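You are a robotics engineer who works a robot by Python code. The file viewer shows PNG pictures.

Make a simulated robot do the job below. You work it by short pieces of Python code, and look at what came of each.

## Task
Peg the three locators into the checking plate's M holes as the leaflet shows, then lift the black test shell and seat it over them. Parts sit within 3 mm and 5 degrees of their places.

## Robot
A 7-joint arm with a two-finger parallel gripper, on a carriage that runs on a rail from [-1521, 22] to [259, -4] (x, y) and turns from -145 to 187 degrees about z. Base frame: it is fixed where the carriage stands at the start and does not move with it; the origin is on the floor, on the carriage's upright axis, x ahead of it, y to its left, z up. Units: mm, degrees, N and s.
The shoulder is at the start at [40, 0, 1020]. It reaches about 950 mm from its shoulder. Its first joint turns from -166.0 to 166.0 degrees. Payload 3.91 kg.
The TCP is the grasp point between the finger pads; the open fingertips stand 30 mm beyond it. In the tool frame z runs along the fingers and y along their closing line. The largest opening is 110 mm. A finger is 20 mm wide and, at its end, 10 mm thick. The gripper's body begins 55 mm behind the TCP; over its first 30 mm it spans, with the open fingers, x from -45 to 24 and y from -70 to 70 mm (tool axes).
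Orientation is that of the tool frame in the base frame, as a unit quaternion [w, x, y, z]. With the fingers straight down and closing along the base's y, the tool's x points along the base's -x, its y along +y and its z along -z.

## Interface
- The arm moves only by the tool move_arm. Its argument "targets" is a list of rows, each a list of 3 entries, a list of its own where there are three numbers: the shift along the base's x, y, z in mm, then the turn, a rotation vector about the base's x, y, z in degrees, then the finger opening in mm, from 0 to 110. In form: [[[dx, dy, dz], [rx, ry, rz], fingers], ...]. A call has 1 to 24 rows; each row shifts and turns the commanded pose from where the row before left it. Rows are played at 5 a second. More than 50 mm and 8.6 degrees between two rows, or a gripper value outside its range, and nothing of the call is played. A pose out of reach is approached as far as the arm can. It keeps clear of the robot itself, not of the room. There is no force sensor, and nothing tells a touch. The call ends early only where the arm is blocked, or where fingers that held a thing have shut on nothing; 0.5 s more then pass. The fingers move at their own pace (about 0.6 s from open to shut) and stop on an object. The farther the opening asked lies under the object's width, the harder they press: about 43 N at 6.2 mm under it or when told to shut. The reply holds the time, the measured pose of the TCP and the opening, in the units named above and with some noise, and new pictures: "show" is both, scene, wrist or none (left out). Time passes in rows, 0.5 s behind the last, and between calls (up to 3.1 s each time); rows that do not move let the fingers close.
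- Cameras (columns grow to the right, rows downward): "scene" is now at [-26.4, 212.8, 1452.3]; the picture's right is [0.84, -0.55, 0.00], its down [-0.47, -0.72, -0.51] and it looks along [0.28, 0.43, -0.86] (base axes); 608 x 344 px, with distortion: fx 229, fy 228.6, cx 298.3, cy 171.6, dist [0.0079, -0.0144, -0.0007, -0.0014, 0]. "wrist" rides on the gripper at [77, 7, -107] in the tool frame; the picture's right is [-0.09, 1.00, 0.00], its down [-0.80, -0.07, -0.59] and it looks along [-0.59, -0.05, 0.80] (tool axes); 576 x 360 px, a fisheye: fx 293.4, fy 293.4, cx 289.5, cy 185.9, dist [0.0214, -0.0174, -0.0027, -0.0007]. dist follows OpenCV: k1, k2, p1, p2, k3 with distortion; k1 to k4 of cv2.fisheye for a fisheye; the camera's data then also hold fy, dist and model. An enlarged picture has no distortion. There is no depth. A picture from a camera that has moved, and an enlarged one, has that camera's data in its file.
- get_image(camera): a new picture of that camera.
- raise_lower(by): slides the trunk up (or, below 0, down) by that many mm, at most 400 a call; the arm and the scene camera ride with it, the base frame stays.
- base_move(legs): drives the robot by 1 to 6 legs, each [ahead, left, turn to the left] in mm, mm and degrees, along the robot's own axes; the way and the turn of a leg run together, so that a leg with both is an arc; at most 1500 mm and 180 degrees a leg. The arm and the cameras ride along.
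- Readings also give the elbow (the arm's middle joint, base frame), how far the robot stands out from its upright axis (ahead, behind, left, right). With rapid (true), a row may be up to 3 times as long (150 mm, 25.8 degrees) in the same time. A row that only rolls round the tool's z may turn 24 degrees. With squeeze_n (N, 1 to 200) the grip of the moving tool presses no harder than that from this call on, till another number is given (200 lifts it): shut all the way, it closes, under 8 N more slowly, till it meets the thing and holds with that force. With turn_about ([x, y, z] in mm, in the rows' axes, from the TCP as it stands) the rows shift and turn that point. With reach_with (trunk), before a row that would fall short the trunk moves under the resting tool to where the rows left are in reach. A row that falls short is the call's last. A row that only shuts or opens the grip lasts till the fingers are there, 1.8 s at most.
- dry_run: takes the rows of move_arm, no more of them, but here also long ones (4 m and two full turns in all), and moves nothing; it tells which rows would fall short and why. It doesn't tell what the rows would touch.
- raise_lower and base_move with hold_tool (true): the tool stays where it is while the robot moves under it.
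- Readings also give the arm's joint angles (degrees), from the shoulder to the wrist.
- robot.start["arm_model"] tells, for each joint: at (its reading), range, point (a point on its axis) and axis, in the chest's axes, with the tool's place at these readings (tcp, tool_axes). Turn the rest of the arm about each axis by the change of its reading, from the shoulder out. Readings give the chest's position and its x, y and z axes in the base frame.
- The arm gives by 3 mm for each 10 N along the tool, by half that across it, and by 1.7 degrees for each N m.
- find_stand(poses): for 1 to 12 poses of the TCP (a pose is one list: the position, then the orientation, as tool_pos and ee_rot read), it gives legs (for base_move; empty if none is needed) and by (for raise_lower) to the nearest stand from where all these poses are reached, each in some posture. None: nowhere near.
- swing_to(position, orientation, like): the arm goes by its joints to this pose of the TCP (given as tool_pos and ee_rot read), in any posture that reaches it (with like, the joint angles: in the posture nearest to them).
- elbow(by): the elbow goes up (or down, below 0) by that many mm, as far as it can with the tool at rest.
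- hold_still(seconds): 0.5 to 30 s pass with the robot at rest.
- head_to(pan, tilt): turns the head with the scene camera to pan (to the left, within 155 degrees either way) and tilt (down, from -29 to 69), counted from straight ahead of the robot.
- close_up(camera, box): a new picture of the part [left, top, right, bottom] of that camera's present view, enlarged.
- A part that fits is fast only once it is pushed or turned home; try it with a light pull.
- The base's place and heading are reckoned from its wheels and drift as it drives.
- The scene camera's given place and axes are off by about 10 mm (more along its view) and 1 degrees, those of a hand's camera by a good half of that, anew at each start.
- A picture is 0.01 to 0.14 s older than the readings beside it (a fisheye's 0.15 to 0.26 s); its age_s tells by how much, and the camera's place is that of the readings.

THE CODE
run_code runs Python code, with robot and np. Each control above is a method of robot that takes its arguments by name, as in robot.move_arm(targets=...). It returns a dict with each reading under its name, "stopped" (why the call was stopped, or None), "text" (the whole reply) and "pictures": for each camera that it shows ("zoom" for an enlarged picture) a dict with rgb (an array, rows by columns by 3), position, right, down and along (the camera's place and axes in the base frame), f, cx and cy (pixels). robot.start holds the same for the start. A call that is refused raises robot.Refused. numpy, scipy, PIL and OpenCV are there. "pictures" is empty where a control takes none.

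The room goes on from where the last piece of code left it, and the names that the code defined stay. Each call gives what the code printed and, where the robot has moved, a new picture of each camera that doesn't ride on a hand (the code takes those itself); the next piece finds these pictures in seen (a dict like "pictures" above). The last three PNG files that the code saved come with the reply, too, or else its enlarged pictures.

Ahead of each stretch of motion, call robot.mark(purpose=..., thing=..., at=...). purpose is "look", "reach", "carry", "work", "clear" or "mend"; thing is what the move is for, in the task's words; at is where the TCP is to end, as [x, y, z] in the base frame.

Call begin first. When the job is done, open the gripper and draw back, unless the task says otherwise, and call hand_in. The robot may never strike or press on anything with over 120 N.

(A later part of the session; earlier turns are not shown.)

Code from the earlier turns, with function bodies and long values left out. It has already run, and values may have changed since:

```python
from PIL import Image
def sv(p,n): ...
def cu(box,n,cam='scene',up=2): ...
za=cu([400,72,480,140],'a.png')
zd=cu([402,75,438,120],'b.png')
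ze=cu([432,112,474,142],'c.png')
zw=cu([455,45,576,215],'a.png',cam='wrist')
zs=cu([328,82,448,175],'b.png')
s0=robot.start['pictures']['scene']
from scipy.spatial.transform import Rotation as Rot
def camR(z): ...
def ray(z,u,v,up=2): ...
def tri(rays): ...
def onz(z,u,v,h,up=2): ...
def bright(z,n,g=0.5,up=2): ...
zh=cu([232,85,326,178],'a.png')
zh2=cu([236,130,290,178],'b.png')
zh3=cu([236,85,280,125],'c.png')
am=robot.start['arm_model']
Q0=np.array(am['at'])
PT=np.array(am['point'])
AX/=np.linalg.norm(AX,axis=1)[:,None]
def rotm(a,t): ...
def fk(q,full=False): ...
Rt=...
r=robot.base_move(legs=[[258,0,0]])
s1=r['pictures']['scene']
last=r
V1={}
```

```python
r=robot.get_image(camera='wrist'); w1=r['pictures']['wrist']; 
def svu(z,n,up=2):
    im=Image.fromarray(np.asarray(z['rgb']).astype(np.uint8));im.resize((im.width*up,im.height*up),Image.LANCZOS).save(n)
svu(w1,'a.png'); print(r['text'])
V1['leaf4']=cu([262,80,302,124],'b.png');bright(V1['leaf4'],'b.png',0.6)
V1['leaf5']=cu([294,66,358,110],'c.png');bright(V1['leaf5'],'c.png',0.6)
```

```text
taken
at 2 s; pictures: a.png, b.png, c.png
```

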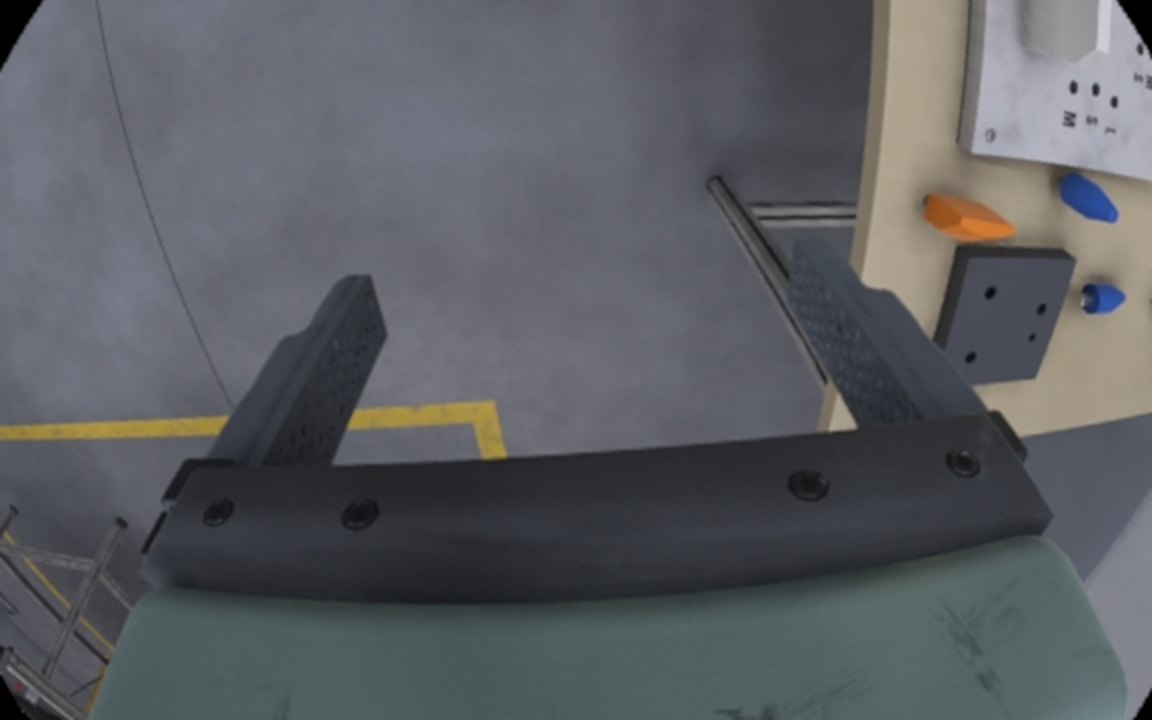

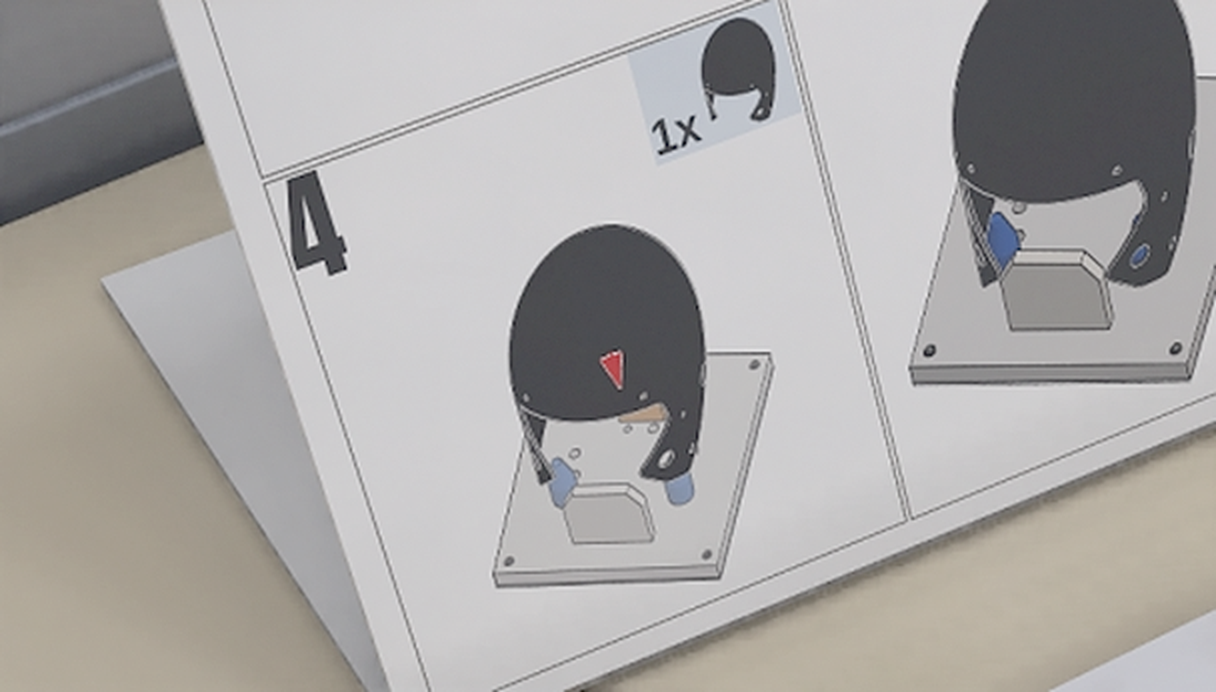

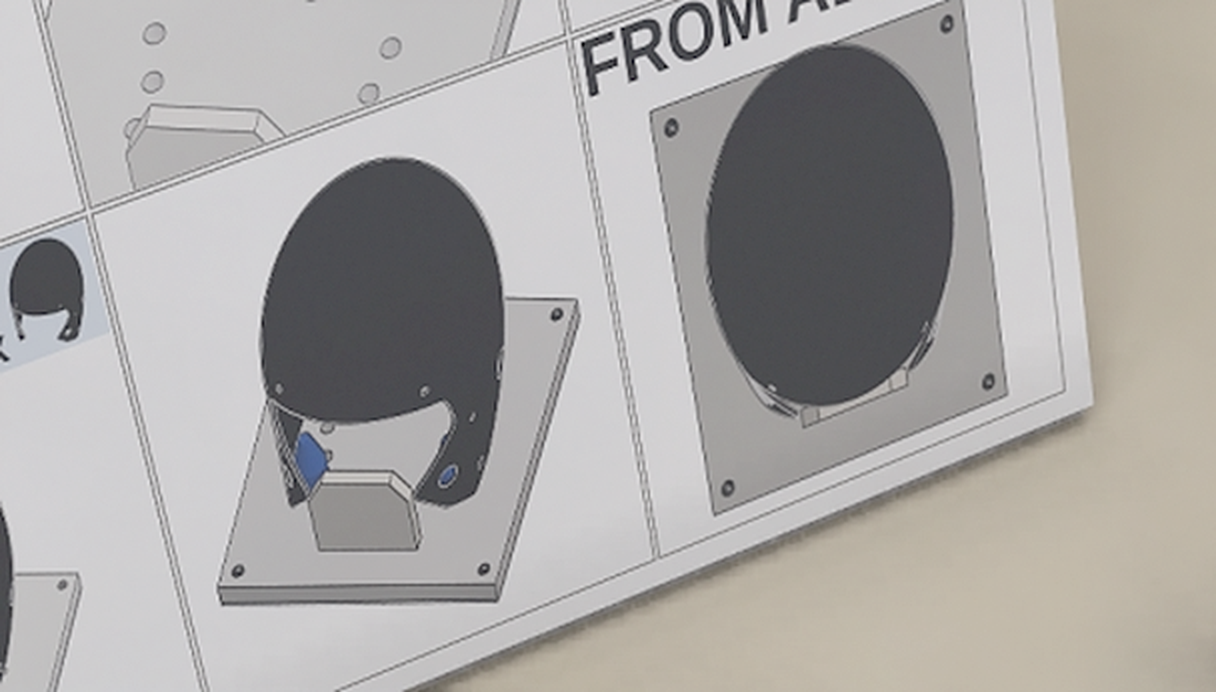

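```python
V1['w_or']=cu([455,80,520,135],'a.png',cam='wrist')
V1['w_pl']=cu([480,5,576,115],'b.png',cam='wrist')
V1['w_st']=cu([470,110,570,195],'c.png',cam='wrist')
for k in ('w_or','w_pl','w_st'): print({a:(np.array(v).tolist()) for a,v in V1[k].items() if a!='rgb'})
V1['orange']=cu([388,142,418,170],'x.png');V1['blues']=cu([360,98,390,144],'x.png')
import os; os.remove('x.png')
```

```text
{'position': [623.5, 75.2, 1189.0], 'right': [0.096, 0.9954, 0.0002], 'down': [0.8001, -0.0774, 0.5948], 'along': [0.592, -0.0569, -0.8039], 'f': 1371.5, 'cx': -872.2, 'cy': 754.7, 'age_s': 0.193}
{'position': [623.5, 75.2, 1189.0], 'right': [0.096, 0.9954, 0.0002], 'down': [0.8001, -0.0774, 0.5948], 'along': [0.592, -0.0569, -0.8039], 'f': 310.1, 'cx': -89.3, 'cy': 664.9, 'age_s': 0.193}
{'position': [623.5, 75.2, 1189.0], 'right': [0.096, 0.9954, 0.0002], 'down': [0.8001, -0.0774, 0.5948], 'along': [0.592, -0.0569, -0.8039], 'f': 751.3, 'cx': -527.5, 'cy': 419.9, 'age_s': 0.193}
at 2 s; pictures: a.png, b.png, c.png
```

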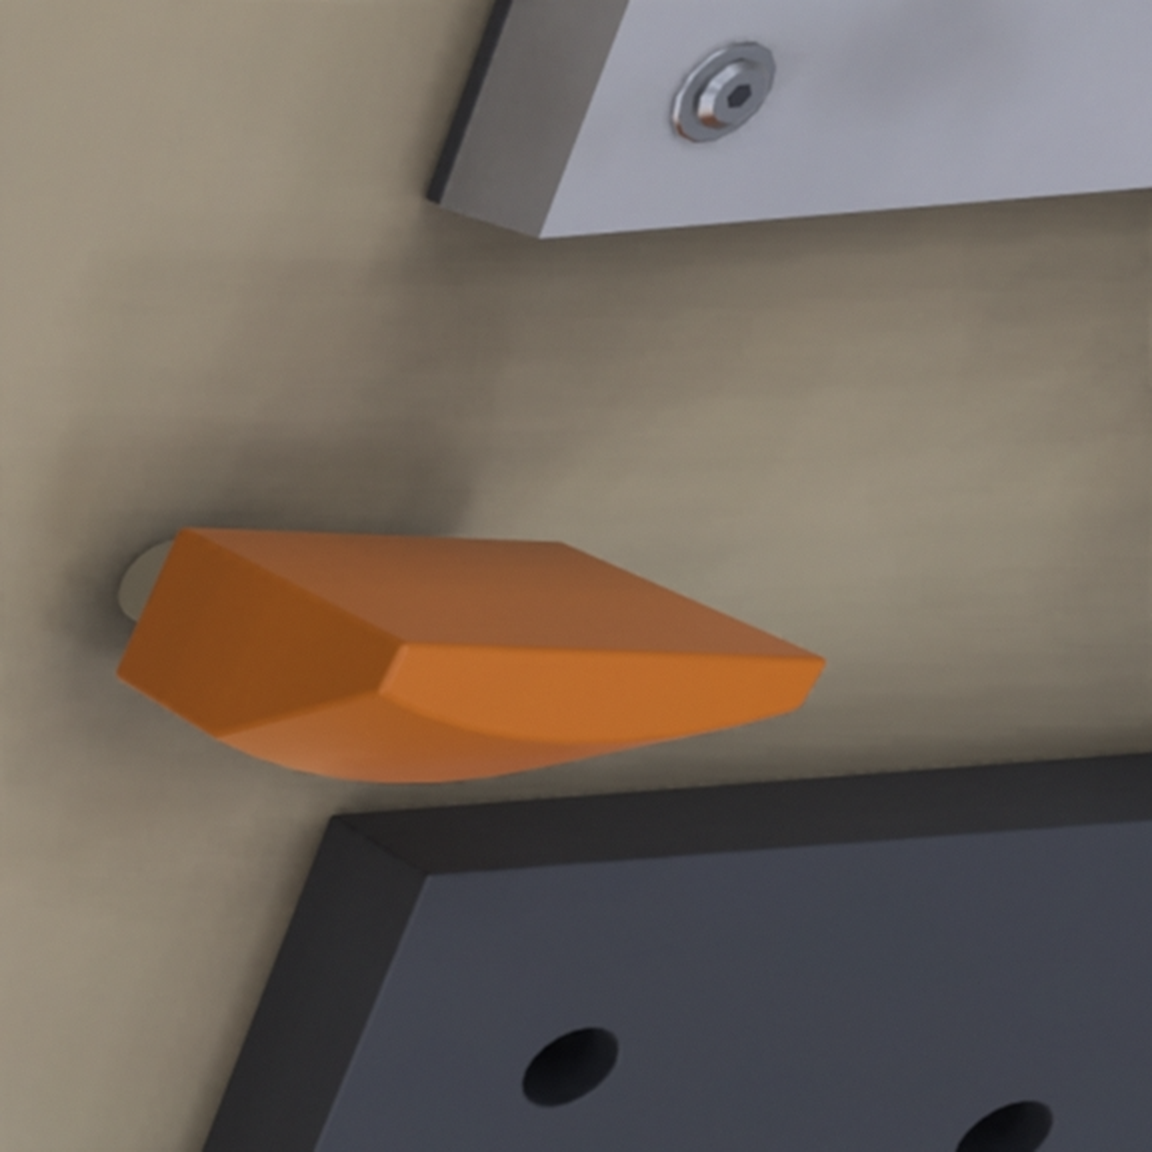

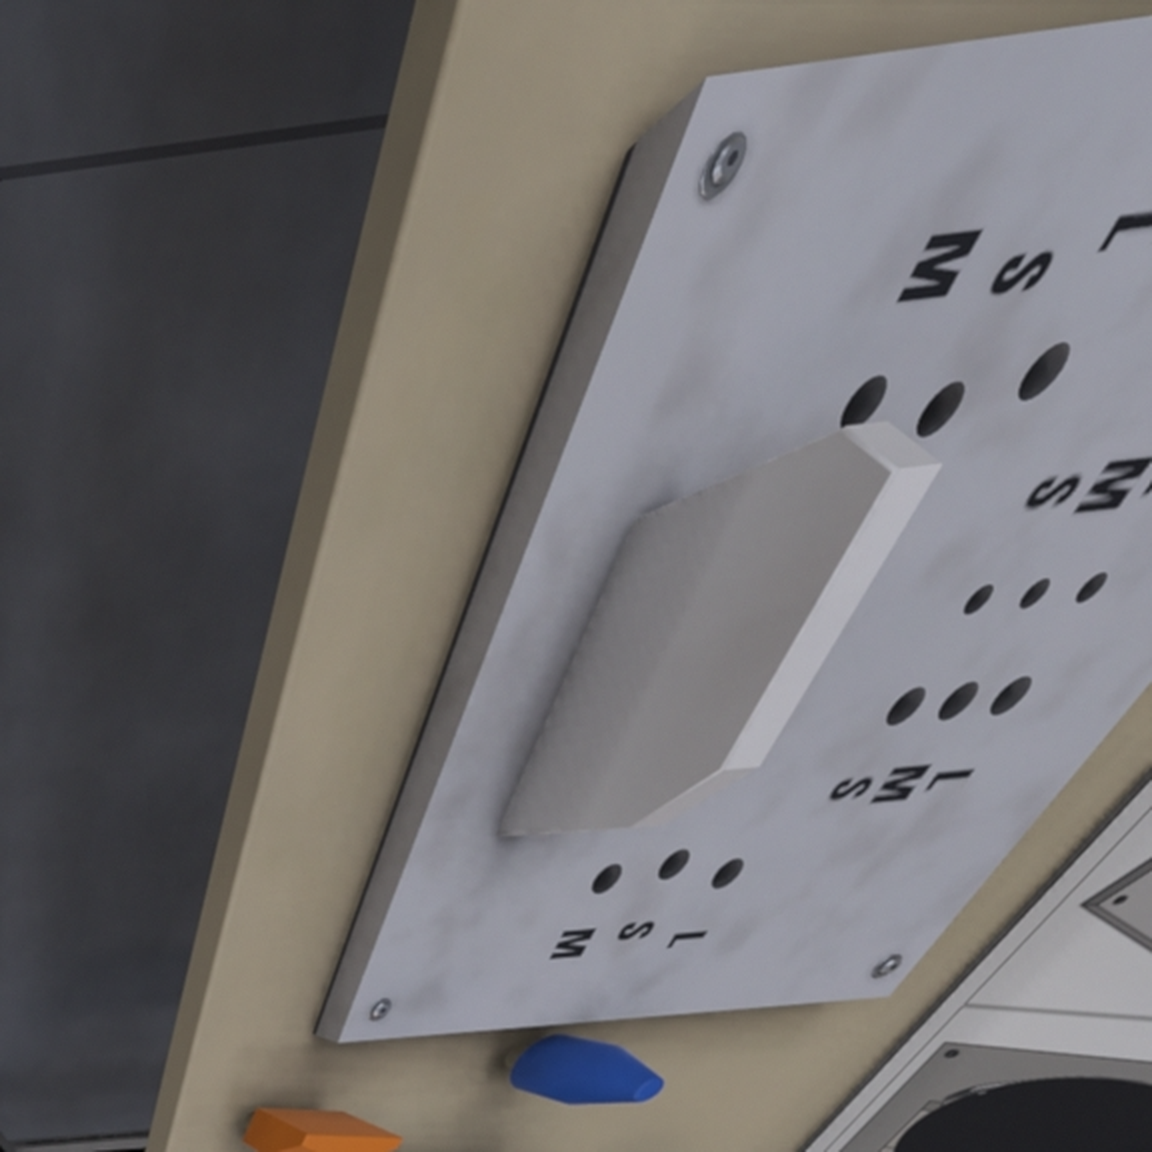

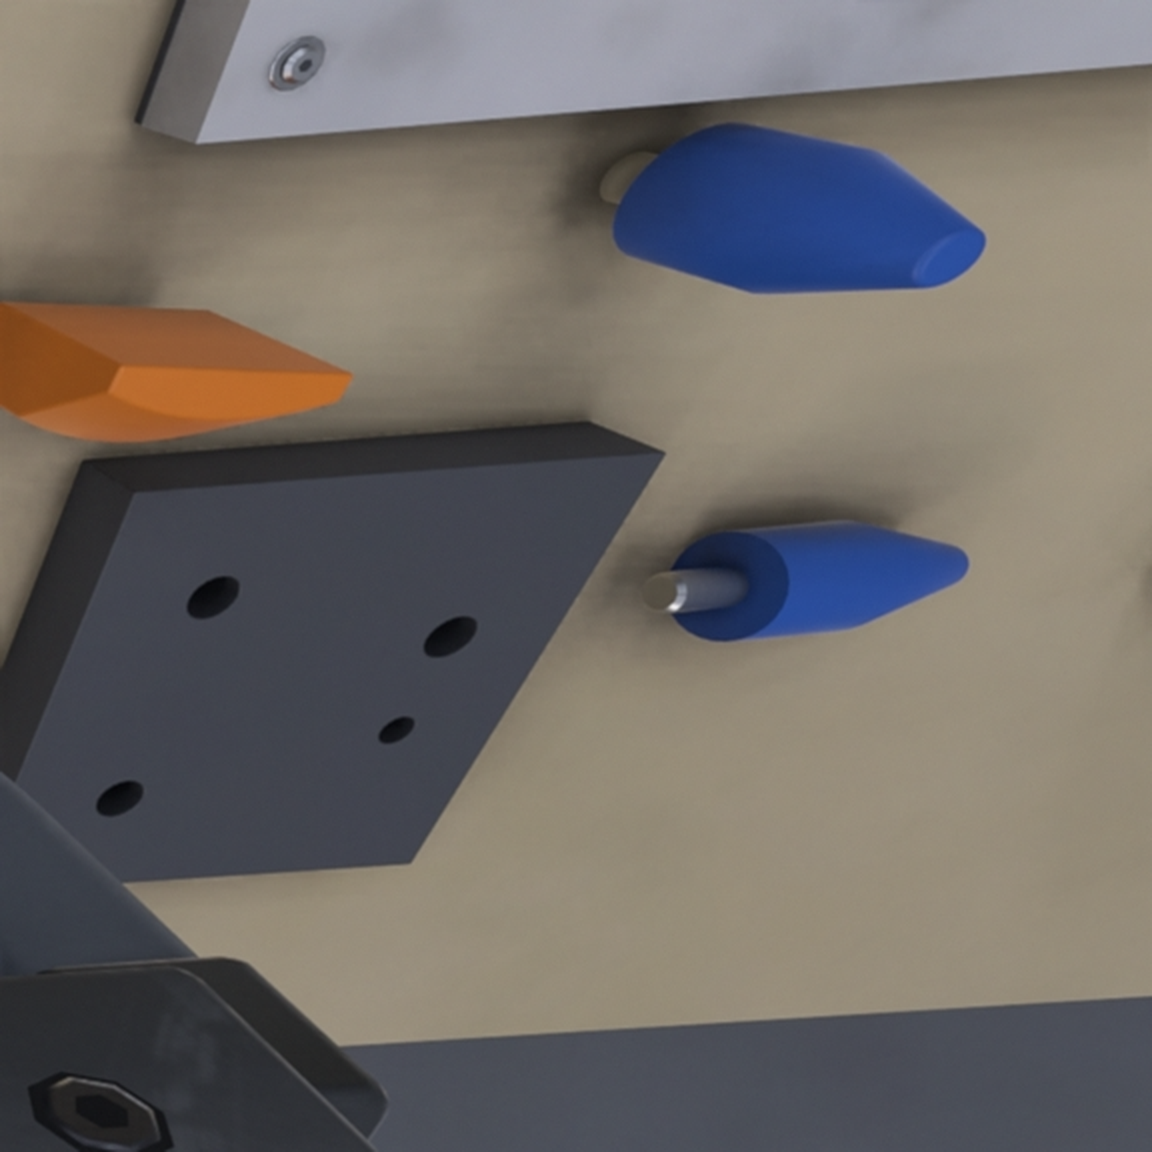

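```python
from scipy.optimize import least_squares
from scipy.ndimage import map_coordinates, gaussian_filter
ST={}   # station: cam, pos, R, stand
OBS=[]  # station, name, unit dir in camera frame, sigma (rad)
def station(name,z,cam,stand=1):
    R=camR(z);U,_,Vt=np.linalg.svd(R)
    ST[name]=dict(cam=cam,p=np.array(z['position'],float),R=U@Vt,stand=stand)
def cdir(z,u,v,up=2):
    u=(np.asarray(u,float)+0.5)/up-0.5; v=(np.asarray(v,float)+0.5)/up-0.5
    d=np.stack([(u-z['cx'])/z['f'],(v-z['cy'])/z['f'],np.ones_like(u)],-1);return d/np.linalg.norm(d,axis=-1,keepdims=True)
def cpix(z,d,up=2):
    d=np.asarray(d);u=d[...,0]/d[...,2]*z['f']+z['cx'];v=d[...,1]/d[...,2]*z['f']+z['cy']
    return np.stack([(u+0.5)*up-0.5,(v+0.5)*up-0.5],-1)
POSE={}
def pose(st):
    if st in POSE: return POSE[st]
    s=ST[st];m=MOUNT[s['cam']]
    return s['p']+s['R']@m[:3], s['R']@Rot.from_rotvec(np.radians(m[3:])).as_matrix()
MOUNT={'scene':np.zeros(6),'wrist':np.zeros(6)}
def proj(st,z,P,up=2):
    p,R=pose(st);return cpix(z,(np.asarray(P,float)-p)@R,up)
def bp(st,z,u,v,h,up=2):
    p,R=pose(st);d=cdir(z,u,v,up)@R.T;return p+d*((h-p[2])/d[...,2])[...,None]
def wray(st,z,u,v,up=2):
    p,R=pose(st);return p,R@cdir(z,u,v,up)
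def fithole(st,z,u,v,h=773,r0=6.5):
    g=gaussian_filter(np.asarray(z['rgb']).astype(float).mean(2),0.6)
    c=bp(st,z,u,v,h);r=r0
    for it in range(3):
        an=np.linspace(0,2*np.pi,72,endpoint=False);w=(3.5,1.8,1.5)[it];rs=np.linspace(max(r-w,1),r+w,81)
        P=c+np.stack([np.cos(an)[:,None]*rs,np.sin(an)[:,None]*rs,0*an[:,None]*rs],-1)
        uv=proj(st,z,P,1);I=map_coordinates(g,[uv[...,1],uv[...,0]],order=3,mode='nearest')
        k=np.argmax(np.gradient(I,axis=1),1);E=P[np.arange(72),k][:,:2]
        s=least_squares(lambda x:np.linalg.norm(E-x[:2],axis=1)-x[2],[c[0],c[1],r],loss='cauchy',f_scale=0.15)
        c=np.array([s.x[0],s.x[1],h]);r=s.x[2]
    return proj(st,z,c),r,np.median(np.abs(s.fun))
def addobs(st,z,d,holes=(),h=773,sig=1.0,verbose=True):
    out=[]
    for k,(u,v) in d.items():
        s=sig
        if k[0]=='h' or k in holes:
            (u2,v2),r,e=fithole(st,z,u,v,h,4.6 if k.endswith('s') else 6.5);out.append(f'{k} r{r:.2f} e{e:.2f} d{np.hypot(u2-u,v2-v):.1f}');u,v=u2,v2;s=0.4
        OBS.append((st,k,cdir(z,u,v),np.hypot(s/2/z['f']*cdir(z,u,v)[2],0.00015)))
    if verbose and out: print(st,'; '.join(out))
station('s0',zs,'scene',0);station('w0',zw,'wrist',0);station('s1',V1['plate'],'scene');station('w1',V1['w_pl'],'wrist')
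addobs('s0',zs,dict(hML=(544,429),hSL=(509,385),hLL=(460,351),hLs=(448,213),hMs=(475,239),hSs=(503,265),hLb=(493,190),hMb=(520,216),hSb=(548,241),hLR=(672,238),hSR=(704,279),hMR=(751,313),cFL=(588,646),cBR=(588,47),cFR=(1001,394),cBL=(198,235),tFL=(574,670)))
addobs('s0',za,dict(hAb=(600,283),hAs=(652,255),hAR=(833,349),hAL=(718,416),aBR=(681,168),aFR=(961,370)),h=775)
addobs('s0',ze,dict(oB1=(362,348),oB2=(605,584),oB3=(697,543),oT1=(533,142),oT2=(795,387),oT3=(820,372),oT4=(562,130)))
addobs('s0',zd,dict(b1top=(691,390)))
addobs('w0',zw,dict(hML=(448,562),hSL=(527,565),hLL=(623,542),hLs=(731,680),hMs=(672,684),hSs=(614,688),hLb=(675,754),hMb=(619,758),hSb=(563,762),hLR=(406,885),cFL=(233,374),cBR=(625,983),tFL=(188,365)))
addobs('s1',V1['plate'],dict(hML=(532,426),hSL=(502,379),hLL=(459,343),hLs=(467,195),hMs=(491,222),hSs=(515,250),hLb=(515,171),hMb=(539,197),hSb=(563,225),hLR=(686,220),hSR=(712,263),hMR=(754,300),cFL=(545,664),cBR=(630,18),cFR=(991,385),cBL=(217,220),tFL=(540,683)))
addobs('s1',V1['parts'],dict(hAb=(582,250),hAs=(636,220),hAR=(800,317),hAL=(680,388),aBR=(675,128),aFR=(922,338),aBL=(440,257),b1top=(403,280),oB1=(580,539),oB2=(673,648),oT1=(629,463),oT2=(724,579),oT3=(739,572),oT4=(643,458)),h=775)
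addobs('w1',V1['w_pl'],dict(hSL=(940,408),hLL=(1044,371),hLs=(1091,587),hMs=(1035,593),hSs=(978,599),hLb=(1011,695),hMb=(958,701),hSb=(905,706),hLR=(727,873),hSR=(673,864),hMR=(606,878),cFL=(707,76),cBR=(889,997),cFR=(340,1042)))
addobs('w1',V1['w_st'],dict(hAb=(450,636),hAs=(396,730),hAR=(119,798),hAL=(213,597),aBR=(411,863),aBL=(665,453),b1top=(950,256)),h=775)
addobs('w1',V1['w_or'],dict(oB1=(564,542),oB2=(181,527),oB3=(117,674),oT1=(826,659),oT2=(403,644),oT3=(379,693),oT4=(801,708),cFR=(540,238)))
PLATE=['hML','hSL','hLL','hLs','hMs','hSs','hLb','hMb','hSb','hLR','hSR','hMR','cFL','cFR','cBL','cBR']
STAND=['hAb','hAs','hAR','hAL','aBR','aFR','aBL','aFL']
PTS={};STOFF={}
def ba(verbose=True,ref=1):
    sts=[s for s in ST if any(o[0]==s for o in OBS)]
    names=sorted({o[1] for o in OBS if len({p[0] for p in OBS if p[1]==o[1]})>=2 or o[1] in PLATE+STAND})
    obs=[o for o in OBS if o[1] in names]
    stands=sorted({ST[s]['stand'] for s in sts}-{ref})
    for n in names:
        if n not in PTS:
            rr=[(pose(o[0])[0],pose(o[0])[1]@o[2]) for o in obs if o[1]==n]
            PTS[n]=tri(rr)[0] if len({o[0] for o in obs if o[1]==n})>1 else rr[0][0]+rr[0][1]*(773-rr[0][0][2])/rr[0][1][2]
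    si=np.array([sts.index(o[0]) for o in obs]);ni=np.array([names.index(o[1]) for o in obs]);D=np.array([o[2] for o in obs]);S=np.array([o[3] for o in obs])
    E1=np.cross(D,[0,1,0]);E1/=np.linalg.norm(E1,axis=1)[:,None];E2=np.cross(D,E1)
    ip=[names.index(n) for n in names if n in PLATE];ia=[names.index(n) for n in names if n in STAND]
    ns,nb=len(sts),len(stands)
    def unpack(x):
        M={'scene':x[:6],'wrist':x[6:12]};B=x[12:12+3*nb].reshape(-1,3);N=x[12+3*nb:12+3*nb+6*ns].reshape(-1,6);P=x[12+3*nb+6*ns:].reshape(-1,3)
        RM={k:Rot.from_rotvec(np.radians(m[3:])).as_matrix() for k,m in M.items()};RN=Rot.from_rotvec(np.radians(N[:,3:])).as_matrix()
        ps=[];Rs=[]
        for i,s in enumerate(sts):
            s=ST[s];p=s['p']+s['R']@M[s['cam']][:3]+N[i,:3];R=RN[i]@s['R']@RM[s['cam']]
            if s['stand']!=ref:
                b=B[stands.index(s['stand'])];Rb=rotm([0,0,1],np.radians(b[2]));p=Rb@p+[b[0],b[1],0];R=Rb@R
            ps.append(p);Rs.append(R)
        return M,B,N,P,np.array(ps),np.array(Rs)
    def res(x):
        M,B,N,P,ps,Rs=unpack(x)
        d=np.einsum('nji,nj->ni',Rs[si],P[ni]-ps[si]);d/=np.linalg.norm(d,axis=1)[:,None]
        e=np.concatenate([(d*E1).sum(1)/S,(d*E2).sum(1)/S]);e=np.sign(e)*np.sqrt(2*4*(np.sqrt(1+e*e/4)-1))
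        return np.concatenate([e,M['scene']/[7,7,10,.7,.7,.7],M['wrist']/[4,4,6,.4,.4,.4],(B/[4,3,.3]).ravel(),(N/[.3,.3,.3,.08,.08,.08]).ravel(),(P[ip,2]-P[ip,2].mean())/0.05,(P[ia,2]-P[ia,2].mean())/0.05])
    x0=np.concatenate([MOUNT['scene'],MOUNT['wrist'],np.zeros(3*nb+6*ns),np.array([PTS[n] for n in names]).ravel()])
    s=least_squares(res,x0,method='lm')
    M,B,N,P,ps,Rs=unpack(s.x);MOUNT.update(M)
    sd=np.sqrt(np.diag(np.linalg.inv(s.jac.T@s.jac)))
    for i,n in enumerate(names): PTS[n]=P[i]
    for i,n in enumerate(sts): POSE[n]=(ps[i],Rs[i])
    for i,b in enumerate(stands): STOFF[b]=B[i]
    e=np.hypot(s.fun[:len(obs)],s.fun[len(obs):2*len(obs)])
    print('rms',np.sqrt((e**2).mean()/2).round(2),'worst',[(obs[i][0],obs[i][1],round(float(e[i]),1)) for i in np.argsort(-e)[:5]])
    print('scene',M['scene'],sd[:6]);print('wrist',M['wrist'],sd[6:12]);print('base',B)
    if verbose:
        for i,n in enumerate(sts): print(' ',n,N[i])
    sp=sd[12+3*nb+6*ns:].reshape(-1,3)
    for i,n in enumerate(names):
        if verbose is True or (verbose and n in verbose): print(n,P[i],sp[i])
ba()
```

```text
s0 hML r6.30 e0.04 d0.5; hSL r6.33 e0.11 d0.5; hLL r6.28 e0.07 d0.3; hLs r4.25 e0.04 d0.3; hMs r4.23 e0.07 d0.1; hSs r4.19 e0.07 d0.3; hLb r6.25 e0.08 d0.3; hMb r6.27 e0.04 d0.5; hSb r6.26 e0.08 d0.5; hLR r6.30 e0.07 d0.3; hSR r6.30 e0.07 d0.6; hMR r6.25 e0.04 d0.1
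s0 hAb r6.93 e0.07 d0.6; hAs r4.92 e0.07 d0.3; hAR r6.90 e0.08 d0.1; hAL r6.91 e0.06 d0.2
w0 hML r6.44 e0.08 d0.3; hSL r6.44 e0.07 d0.4; hLL r6.44 e0.07 d0.3; hLs r4.27 e0.08 d0.4; hMs r4.27 e0.07 d0.3; hSs r4.27 e0.08 d0.1; hLb r6.38 e0.07 d0.7; hMb r6.39 e0.08 d0.4; hSb r6.39 e0.08 d0.6; hLR r6.37 e0.08 d0.4
s1 hML r6.33 e0.05 d0.4; hSL r6.33 e0.06 d0.8; hLL r6.32 e0.04 d0.3; hLs r4.22 e0.04 d0.3; hMs r4.23 e0.04 d0.6; hSs r4.17 e0.07 d0.8; hLb r6.29 e0.08 d0.7; hMb r6.32 e0.04 d0.3; hSb r6.30 e0.06 d0.6; hLR r6.28 e0.04 d0.2; hSR r6.30 e0.07 d0.2; hMR r6.33 e0.07 d0.5
s1 hAb r6.96 e0.06 d0.5; hAs r4.91 e0.07 d0.0; hAR r6.96 e0.04 d0.1; hAL r6.96 e0.07 d0.4
w1 hSL r6.42 e0.08 d1.3; hLL r6.44 e0.08 d0.8; hLs r4.29 e0.11 d0.3; hMs r4.28 e0.08 d0.7; hSs r4.28 e0.08 d0.2; hLb r6.38 e0.11 d1.0; hMb r6.37 e0.11 d0.4; hSb r6.37 e0.08 d0.4; hLR r6.33 e0.10 d0.3; hSR r6.34 e0.08 d0.5; hMR r6.33 e0.11 d0.7
w1 hAb r7.09 e0.08 d0.7; hAs r4.97 e0.07 d0.2; hAR r7.12 e0.08 d0.5; hAL r7.13 e0.07 d0.5
rms 0.41 worst [('s1', 'oT2', 2.6), ('s1', 'oB2', 1.5), ('s1', 'oT3', 1.4), ('w1', 'cFR', 1.2), ('w1', 'cBR', 1.0)]
scene [  4.09  -4.47 -11.83  -0.51   0.57  -0.4 ] [5.12 3.93 5.47 0.14 0.19 0.27]
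wrist [ 0.36 -2.44  2.53  0.25  0.44  0.38] [3.59 3.57 5.35 0.11 0.2  0.25]
base [[ 0.37 -0.27  0.02]]
  s0 [-0.04 -0.03 -0.01  0.01  0.03  0.01]
  w0 [ 0.04  0.02 -0.03 -0.01 -0.01 -0.03]
  s1 [ 0.04  0.02  0.02 -0.03 -0.04 -0.01]
  w1 [-0.05 -0.02  0.02  0.04  0.01  0.03]
aBL [824.05 529.47 799.3 ] [6.37 6.6  7.65]
aBR [964.22 527.43 799.3 ] [7.74 6.84 7.65]
aFR [961.6  387.25 799.3 ] [7.5  5.55 7.65]
b1top [754.89 502.05 853.59] [5.7  6.16 7.1 ]
cBL [454.3  675.97 799.41] [5.15 7.88 7.62]
cBR [735.59 672.18 799.41] [6.03 8.   7.62]
cFL [449.02 375.36 799.41] [4.37 4.83 7.62]
cFR [730.17 371.02 799.41] [5.31 4.93 7.62]
hAL [856.98 423.86 799.3 ] [6.48 5.62 7.65]
hAR [927.57 422.74 799.3 ] [7.19 5.76 7.65]
hAb [877.52 498.97 799.3 ] [6.8  6.37 7.65]
hAs [909.79 498.46 799.3 ] [7.12 6.43 7.65]
hLL [518.12 539.91 799.41] [4.73 6.39 7.62]
hLR [666.82 537.57 799.41] [5.24 6.45 7.62]
hLb [609.88 615.86 799.41] [5.17 7.25 7.62]
hLs [577.73 616.32 799.4 ] [5.07 7.23 7.62]
hML [519.55 479.6  799.41] [4.58 5.77 7.62]
hMR [663.13 477.36 799.41] [5.07 5.83 7.62]
hMb [609.48 593.74 799.41] [5.11 7.   7.62]
hMs [577.32 594.2  799.41] [5.   6.99 7.62]
hSL [523.61 509.66 799.41] [4.66 6.08 7.62]
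hSR [660.21 507.61 799.41] [5.12 6.13 7.62]
hSb [609.09 571.62 799.41] [5.05 6.76 7.62]
hSs [576.93 572.12 799.41] [4.94 6.75 7.62]
oB1 [774.16 395.36 792.76] [5.7  5.23 7.7 ]
oB2 [766.52 339.97 792.99] [5.56 4.77 7.7 ]
oB3 [787.7  337.76 792.17] [5.74 4.79 7.72]
oT1 [774.27 395.36 841.68] [5.67 5.21 7.22]
oT2 [766.49 339.89 841.93] [5.53 4.75 7.22]
oT3 [773.12 339.65 841.32] [5.59 4.76 7.22]
oT4 [780.4  394.56 841.99] [5.72 5.21 7.21]
tFL [449.05 374.66 777.88] [4.39 4.85 7.9 ]
at 2 s; pictures: none, as the robot has not moved
```

```python
def q2R(q): return Rot.from_quat([q[1],q[2],q[3],q[0]]).as_matrix()
def R2q(R): q=Rot.from_matrix(R).as_quat();return [float(q[3]),float(q[0]),float(q[1]),float(q[2])]
RD=np.diag([-1.,1,-1])
def Rz(a): return rotm([0,0,1],np.radians(a))
def Rx(a): return rotm([1,0,0],np.radians(a))
def Ry(a): return rotm([0,1,0],np.radians(a))
def rv(R): return np.degrees(Rot.from_matrix(R).as_rotvec())
def rvm(v): return Rot.from_rotvec(np.radians(v)).as_matrix()
CMD=dict(p=np.array([701.2,70.1,1082.4]),R=Rz(-0.45)@RD,g=110.)
def torows(poses,start=None):
    s=start or CMD;p,R=s['p'],s['R'];rows=[]
    for P,Q,g in poses:
        rows.append([[round(float(a),3) for a in np.array(P)-p],[round(float(a),4) for a in rv(Q@R.T)],round(float(g),1)]);p,R=np.array(P,float),Q
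    return rows
def line(P,Q=None,g=None,n=None,step=35,ang=6,start=None,ease=True):
    s=start or CMD;P=np.array(P,float);Q=s['R'] if Q is None else Q;g=s['g'] if g is None else g
    w=rv(Q@s['R'].T)
    if n is None: n=int(max(1,np.ceil(max(np.linalg.norm(P-s['p'])/step,np.linalg.norm(w)/ang))))
    t=np.arange(1,n+1)/n
    if ease: t=0.4*t+0.6*(3*t*t-2*t**3)
    return [(s['p']+(P-s['p'])*a,rvm(w*a)@s['R'],s['g']+(g-s['g'])*a) for a in t]
def endof(poses): return dict(p=np.array(poses[-1][0]),R=poses[-1][1],g=poses[-1][2])
def play(poses,**kw):
    global last
    r=robot.move_arm(targets=torows(poses),**kw);last=r
    CMD.update(endof(poses))
    print('t',r['clock'],'stopped',r['stopped'],'| pos',r['tool_pos'],'err',np.array(r['tool_pos'])-CMD['p'],'roterr',rv(q2R(r['ee_rot'])@CMD['R'].T),'grip',r['gripper_width'],'q',r['joint angles'],'chest',r['chest position'])
    if r['stopped']: print(r['text'])
    return r
def dry(poses):
    r=robot.dry_run(targets=torows(poses));print(r['text']);return r
Ror=Rz(-7.9)@RD
pl=line([781,366,950],Ror,84)
dry(pl)
robot.mark(purpose='reach',thing='orange locator',at=[781,366,828])
play(pl)
def wview(n='a.png'):
    w=robot.get_image(camera='wrist')['pictures']['wrist'];svu(w,n);return w
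w2=wview()
```

```text
every row is in reach
t 4.4 stopped None | pos [780.3, 364.1, 949.4] err [-0.7 -1.9 -0.6] roterr [-0.22  0.13  0.22] grip 84.3 q [-32.3, 40.8, 8.1, 76.5, -6.1, 63.2, 48.7] chest [250.9, -2.7, 1020.0]
at 4 s; pictures: scene, a.png
```

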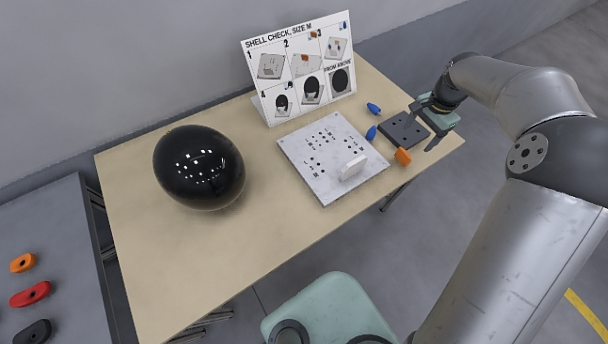

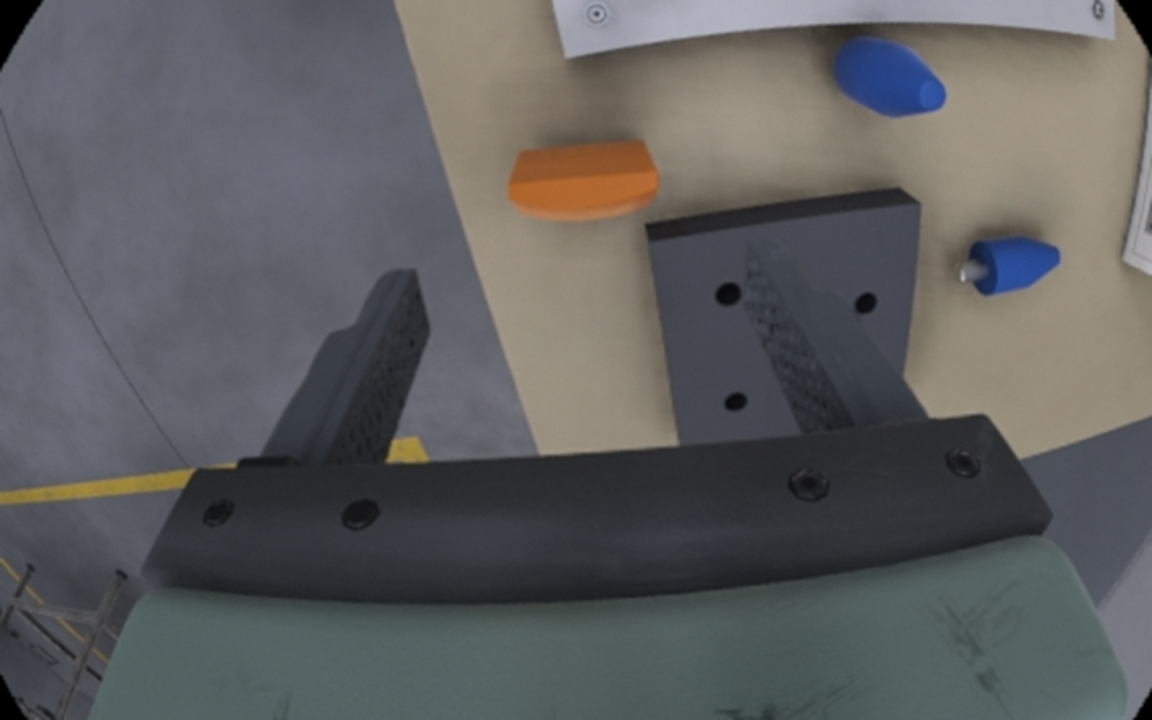

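```python
V2={}
V2['or']=cu([240,15,350,125],'a.png',cam='wrist')
V2['st']=cu([315,80,465,215],'b.png',cam='wrist')
V2['bl']=cu([410,10,560,155],'c.png',cam='wrist')
station('w2',V2['or'],'wrist')
TOOL={'w2':last}
print(V2['or']['position'],w2['position'])
Rt=q2R(last['ee_rot']);print((np.array(w2['position'])-last['tool_pos'])@Rt, (Rt.T@camR(w2)).T.round(4).tolist())
```

```text
[ 704.9  380.5 1056.1] [ 704.9  380.5 1056.1]
[  77.1     5.73 -106.59] [[-0.0909, 0.9959, -0.0027], [-0.7998, -0.0746, -0.5957], [-0.5934, -0.0521, 0.8032]]
at 4 s; pictures: a.png, b.png, c.png
```

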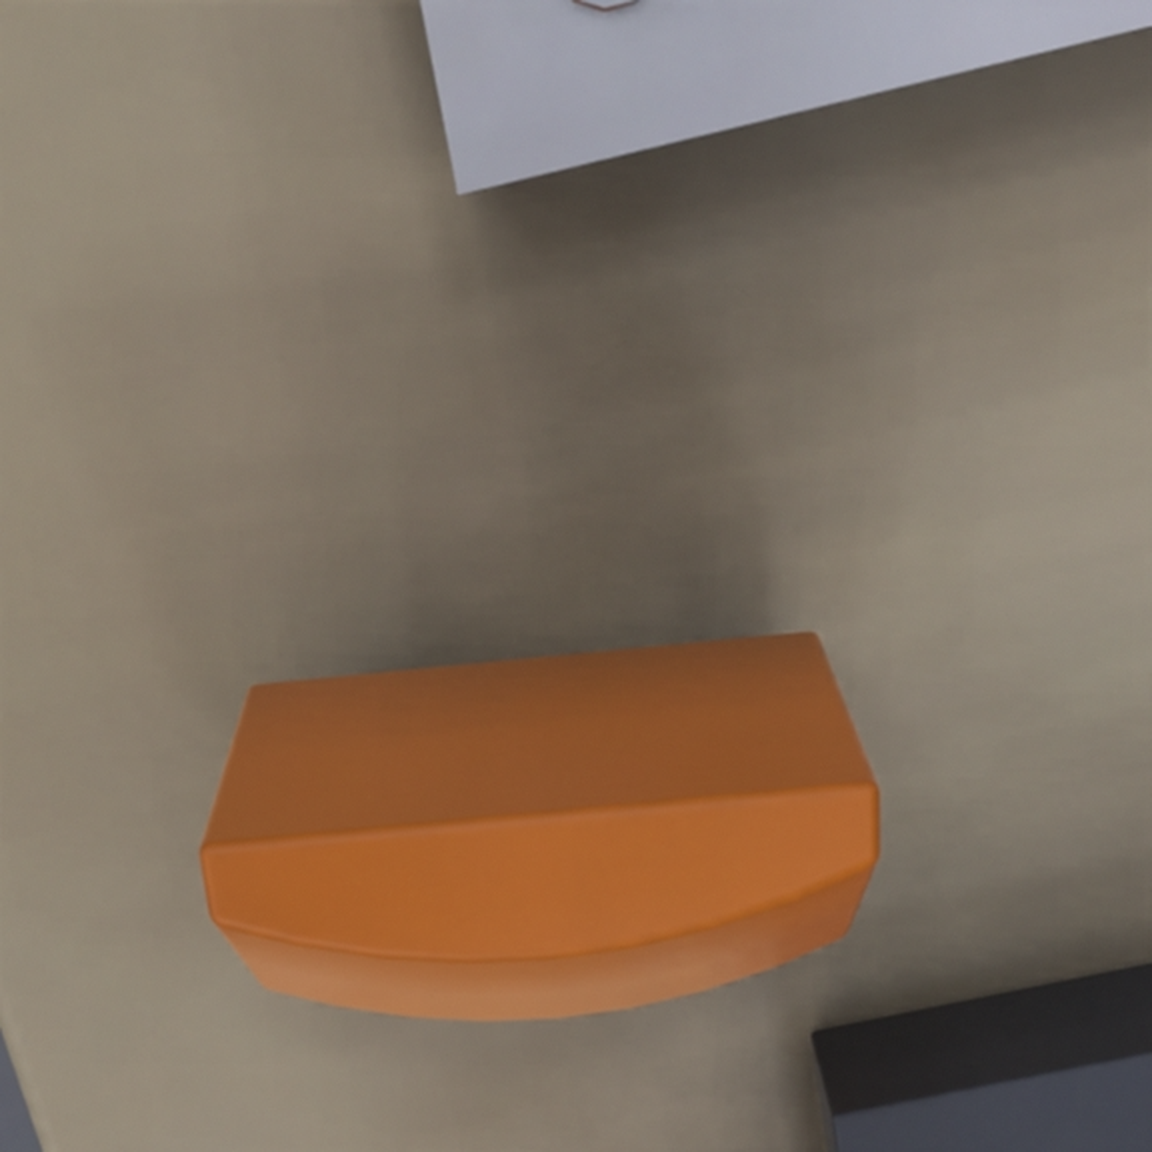

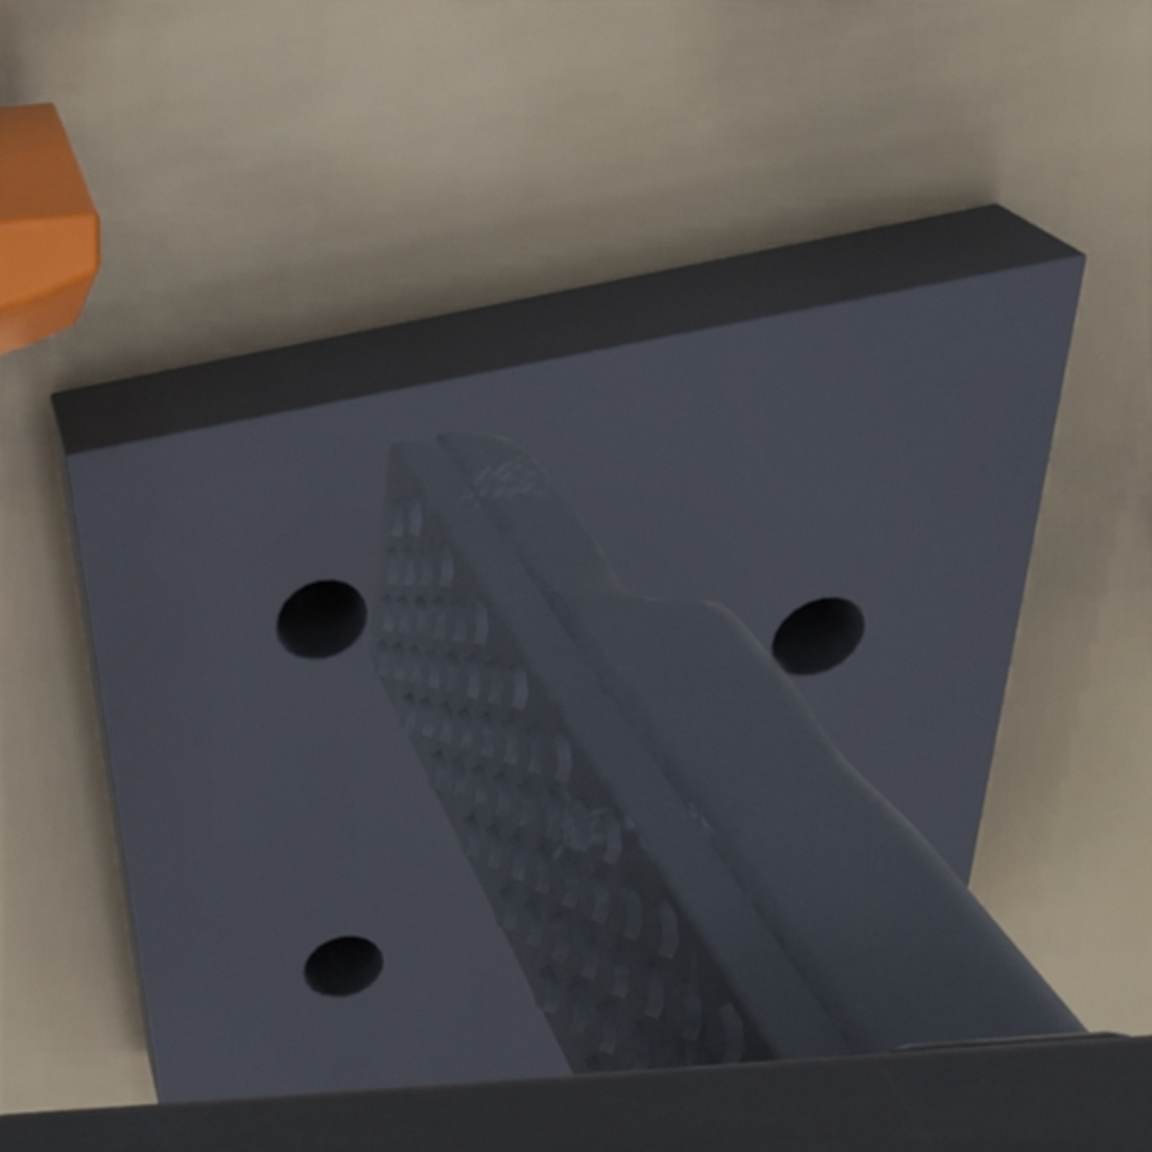

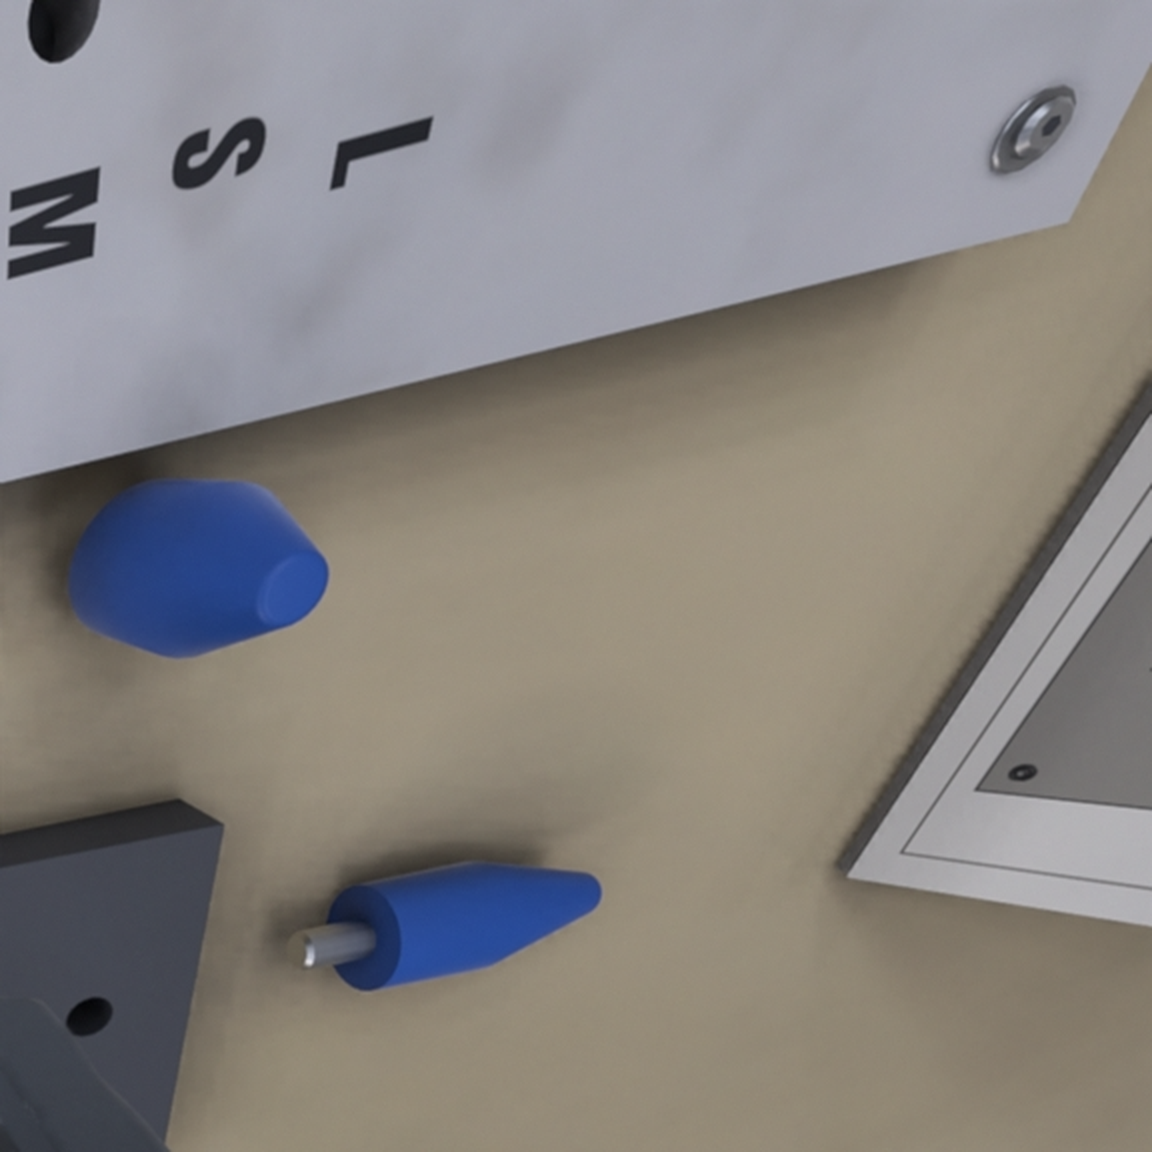

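```python
addobs('w2',V2['or'],dict(cFR=(458,194),oB1=(816,631),oB2=(251,686),oT1=(878,784),oT2=(201,848),oT3=(213,921),oT4=(879,861),atFL=(811,1031),aFL=(832,1116)))
addobs('w2',V2['st'],dict(hAL=(321,619),hAR=(343,965),hAb=(818,636),aBL=(1085,255),atBL=(997,204)),h=799)
addobs('w2',V2['bl'],dict(cBR=(1070,222),b1top=(292,590)))
addobs('w1',V1['w_st'],dict(atBL=(588,421),tFR=(135,122)))
addobs('w1',V1['w_or'],dict(atFL=(331,816),aFL=(428,876)))
addobs('s1',V1['parts'],dict(atBL=(423,293)))
OBS[:]=[o for o in OBS if not(o[0]=='s1' and o[1]=='oT2')]
ba()
V2['fL']=cu([165,120,235,190],'a.png',cam='wrist');bright(V2['fL'],'a.png',0.7)
V2['sg']=cu([400,85,470,160],'b.png');bright(V2['sg'],'b.png',0.7)
print(V2['sg']['position'],V2['sg']['right'].tolist(),s1['right'].tolist())
```

```text
w2 hAL r6.92 e0.04 d0.9; hAR r6.91 e0.04 d1.4; hAb r6.90 e0.04 d0.5
rms 0.46 worst [('s1', 'oB2', 2.2), ('s0', 'oT2', 1.6), ('s1', 'oT3', 1.5), ('s0', 'cFL', 1.5), ('w1', 'cFR', 1.4)]
scene [  6.27  -4.93 -11.38  -0.47   0.42  -0.53] [4.08 3.82 5.04 0.1  0.11 0.13]
wrist [ 1.19 -0.82  5.39  0.35  0.67  0.21] [3.33 3.42 4.73 0.09 0.09 0.11]
base [[ 0.12 -0.35 -0.03]]
  s0 [-0.02 -0.04 -0.03 -0.    0.02  0.02]
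  w0 [ 0.02  0.04  0.07  0.04 -0.04 -0.05]
  s1 [ 0.03  0.04  0.04 -0.01 -0.03 -0.02]
  w1 [-0.04  0.09  0.21  0.1   0.01  0.01]
  w2 [ 0.   -0.12 -0.29 -0.11  0.05  0.05]
aBL [823.96 531.44 799.64] [3.67 3.37 4.53]
aBR [963.92 529.66 799.64] [3.56 3.29 4.53]
aFL [821.83 391.19 799.64] [3.59 3.26 4.53]
aFR [961.62 389.58 799.64] [3.52 3.18 4.53]
atBL [823.8  531.29 776.6 ] [3.69 3.4  4.59]
atFL [821.83 391.32 776.19] [3.6  3.27 4.53]
b1top [755.6  504.01 853.51] [3.72 3.38 4.54]
cBL [454.4  676.86 799.81] [4.2  3.92 4.52]
cBR [735.2  674.07 799.81] [3.86 3.61 4.52]
cFL [450.11 376.1  799.81] [4.02 3.65 4.52]
cFR [731.03 372.32 799.81] [3.69 3.33 4.52]
hAL [857.32 425.75 799.64] [3.58 3.25 4.53]
hAR [927.7  424.85 799.64] [3.52 3.2  4.53]
hAb [877.52 500.93 799.64] [3.6  3.3  4.53]
hAs [909.72 500.55 799.64] [3.57 3.28 4.53]
hLL [518.51 540.92 799.81] [4.01 3.67 4.52]
hLR [667.01 538.99 799.81] [3.84 3.51 4.52]
hLb [609.92 617.16 799.81] [3.95 3.64 4.52]
hLs [577.8  617.54 799.81] [3.99 3.68 4.52]
hML [520.11 480.62 799.81] [3.98 3.62 4.52]
hMR [663.58 478.77 799.8 ] [3.81 3.46 4.52]
hMb [609.59 595.03 799.81] [3.93 3.62 4.52]
hMs [577.47 595.4  799.81] [3.97 3.65 4.52]
hSL [524.1  510.67 799.81] [3.99 3.64 4.52]
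hSR [660.56 509.01 799.81] [3.83 3.49 4.52]
hSb [609.27 572.89 799.81] [3.92 3.6  4.52]
hSs [577.15 573.31 799.81] [3.96 3.63 4.52]
oB1 [774.99 397.33 792.69] [3.65 3.31 4.52]
oB2 [767.95 342.37 792.22] [3.63 3.29 4.52]
oB3 [788.71 339.79 792.04] [3.61 3.28 4.53]
oT1 [775.15 397.35 841.44] [3.63 3.3  4.52]
oT2 [767.96 342.11 841.31] [3.62 3.28 4.51]
oT3 [774.08 341.38 841.29] [3.61 3.27 4.51]
oT4 [781.28 396.55 841.76] [3.63 3.29 4.52]
tFL [450.15 375.73 777.92] [4.05 3.67 4.59]
[ 226.1  209.5 1452.3] [0.8322, -0.5544, 0.0001] [0.8322, -0.5544, -0.0001]
at 4 s; pictures: a.png, b.png
```

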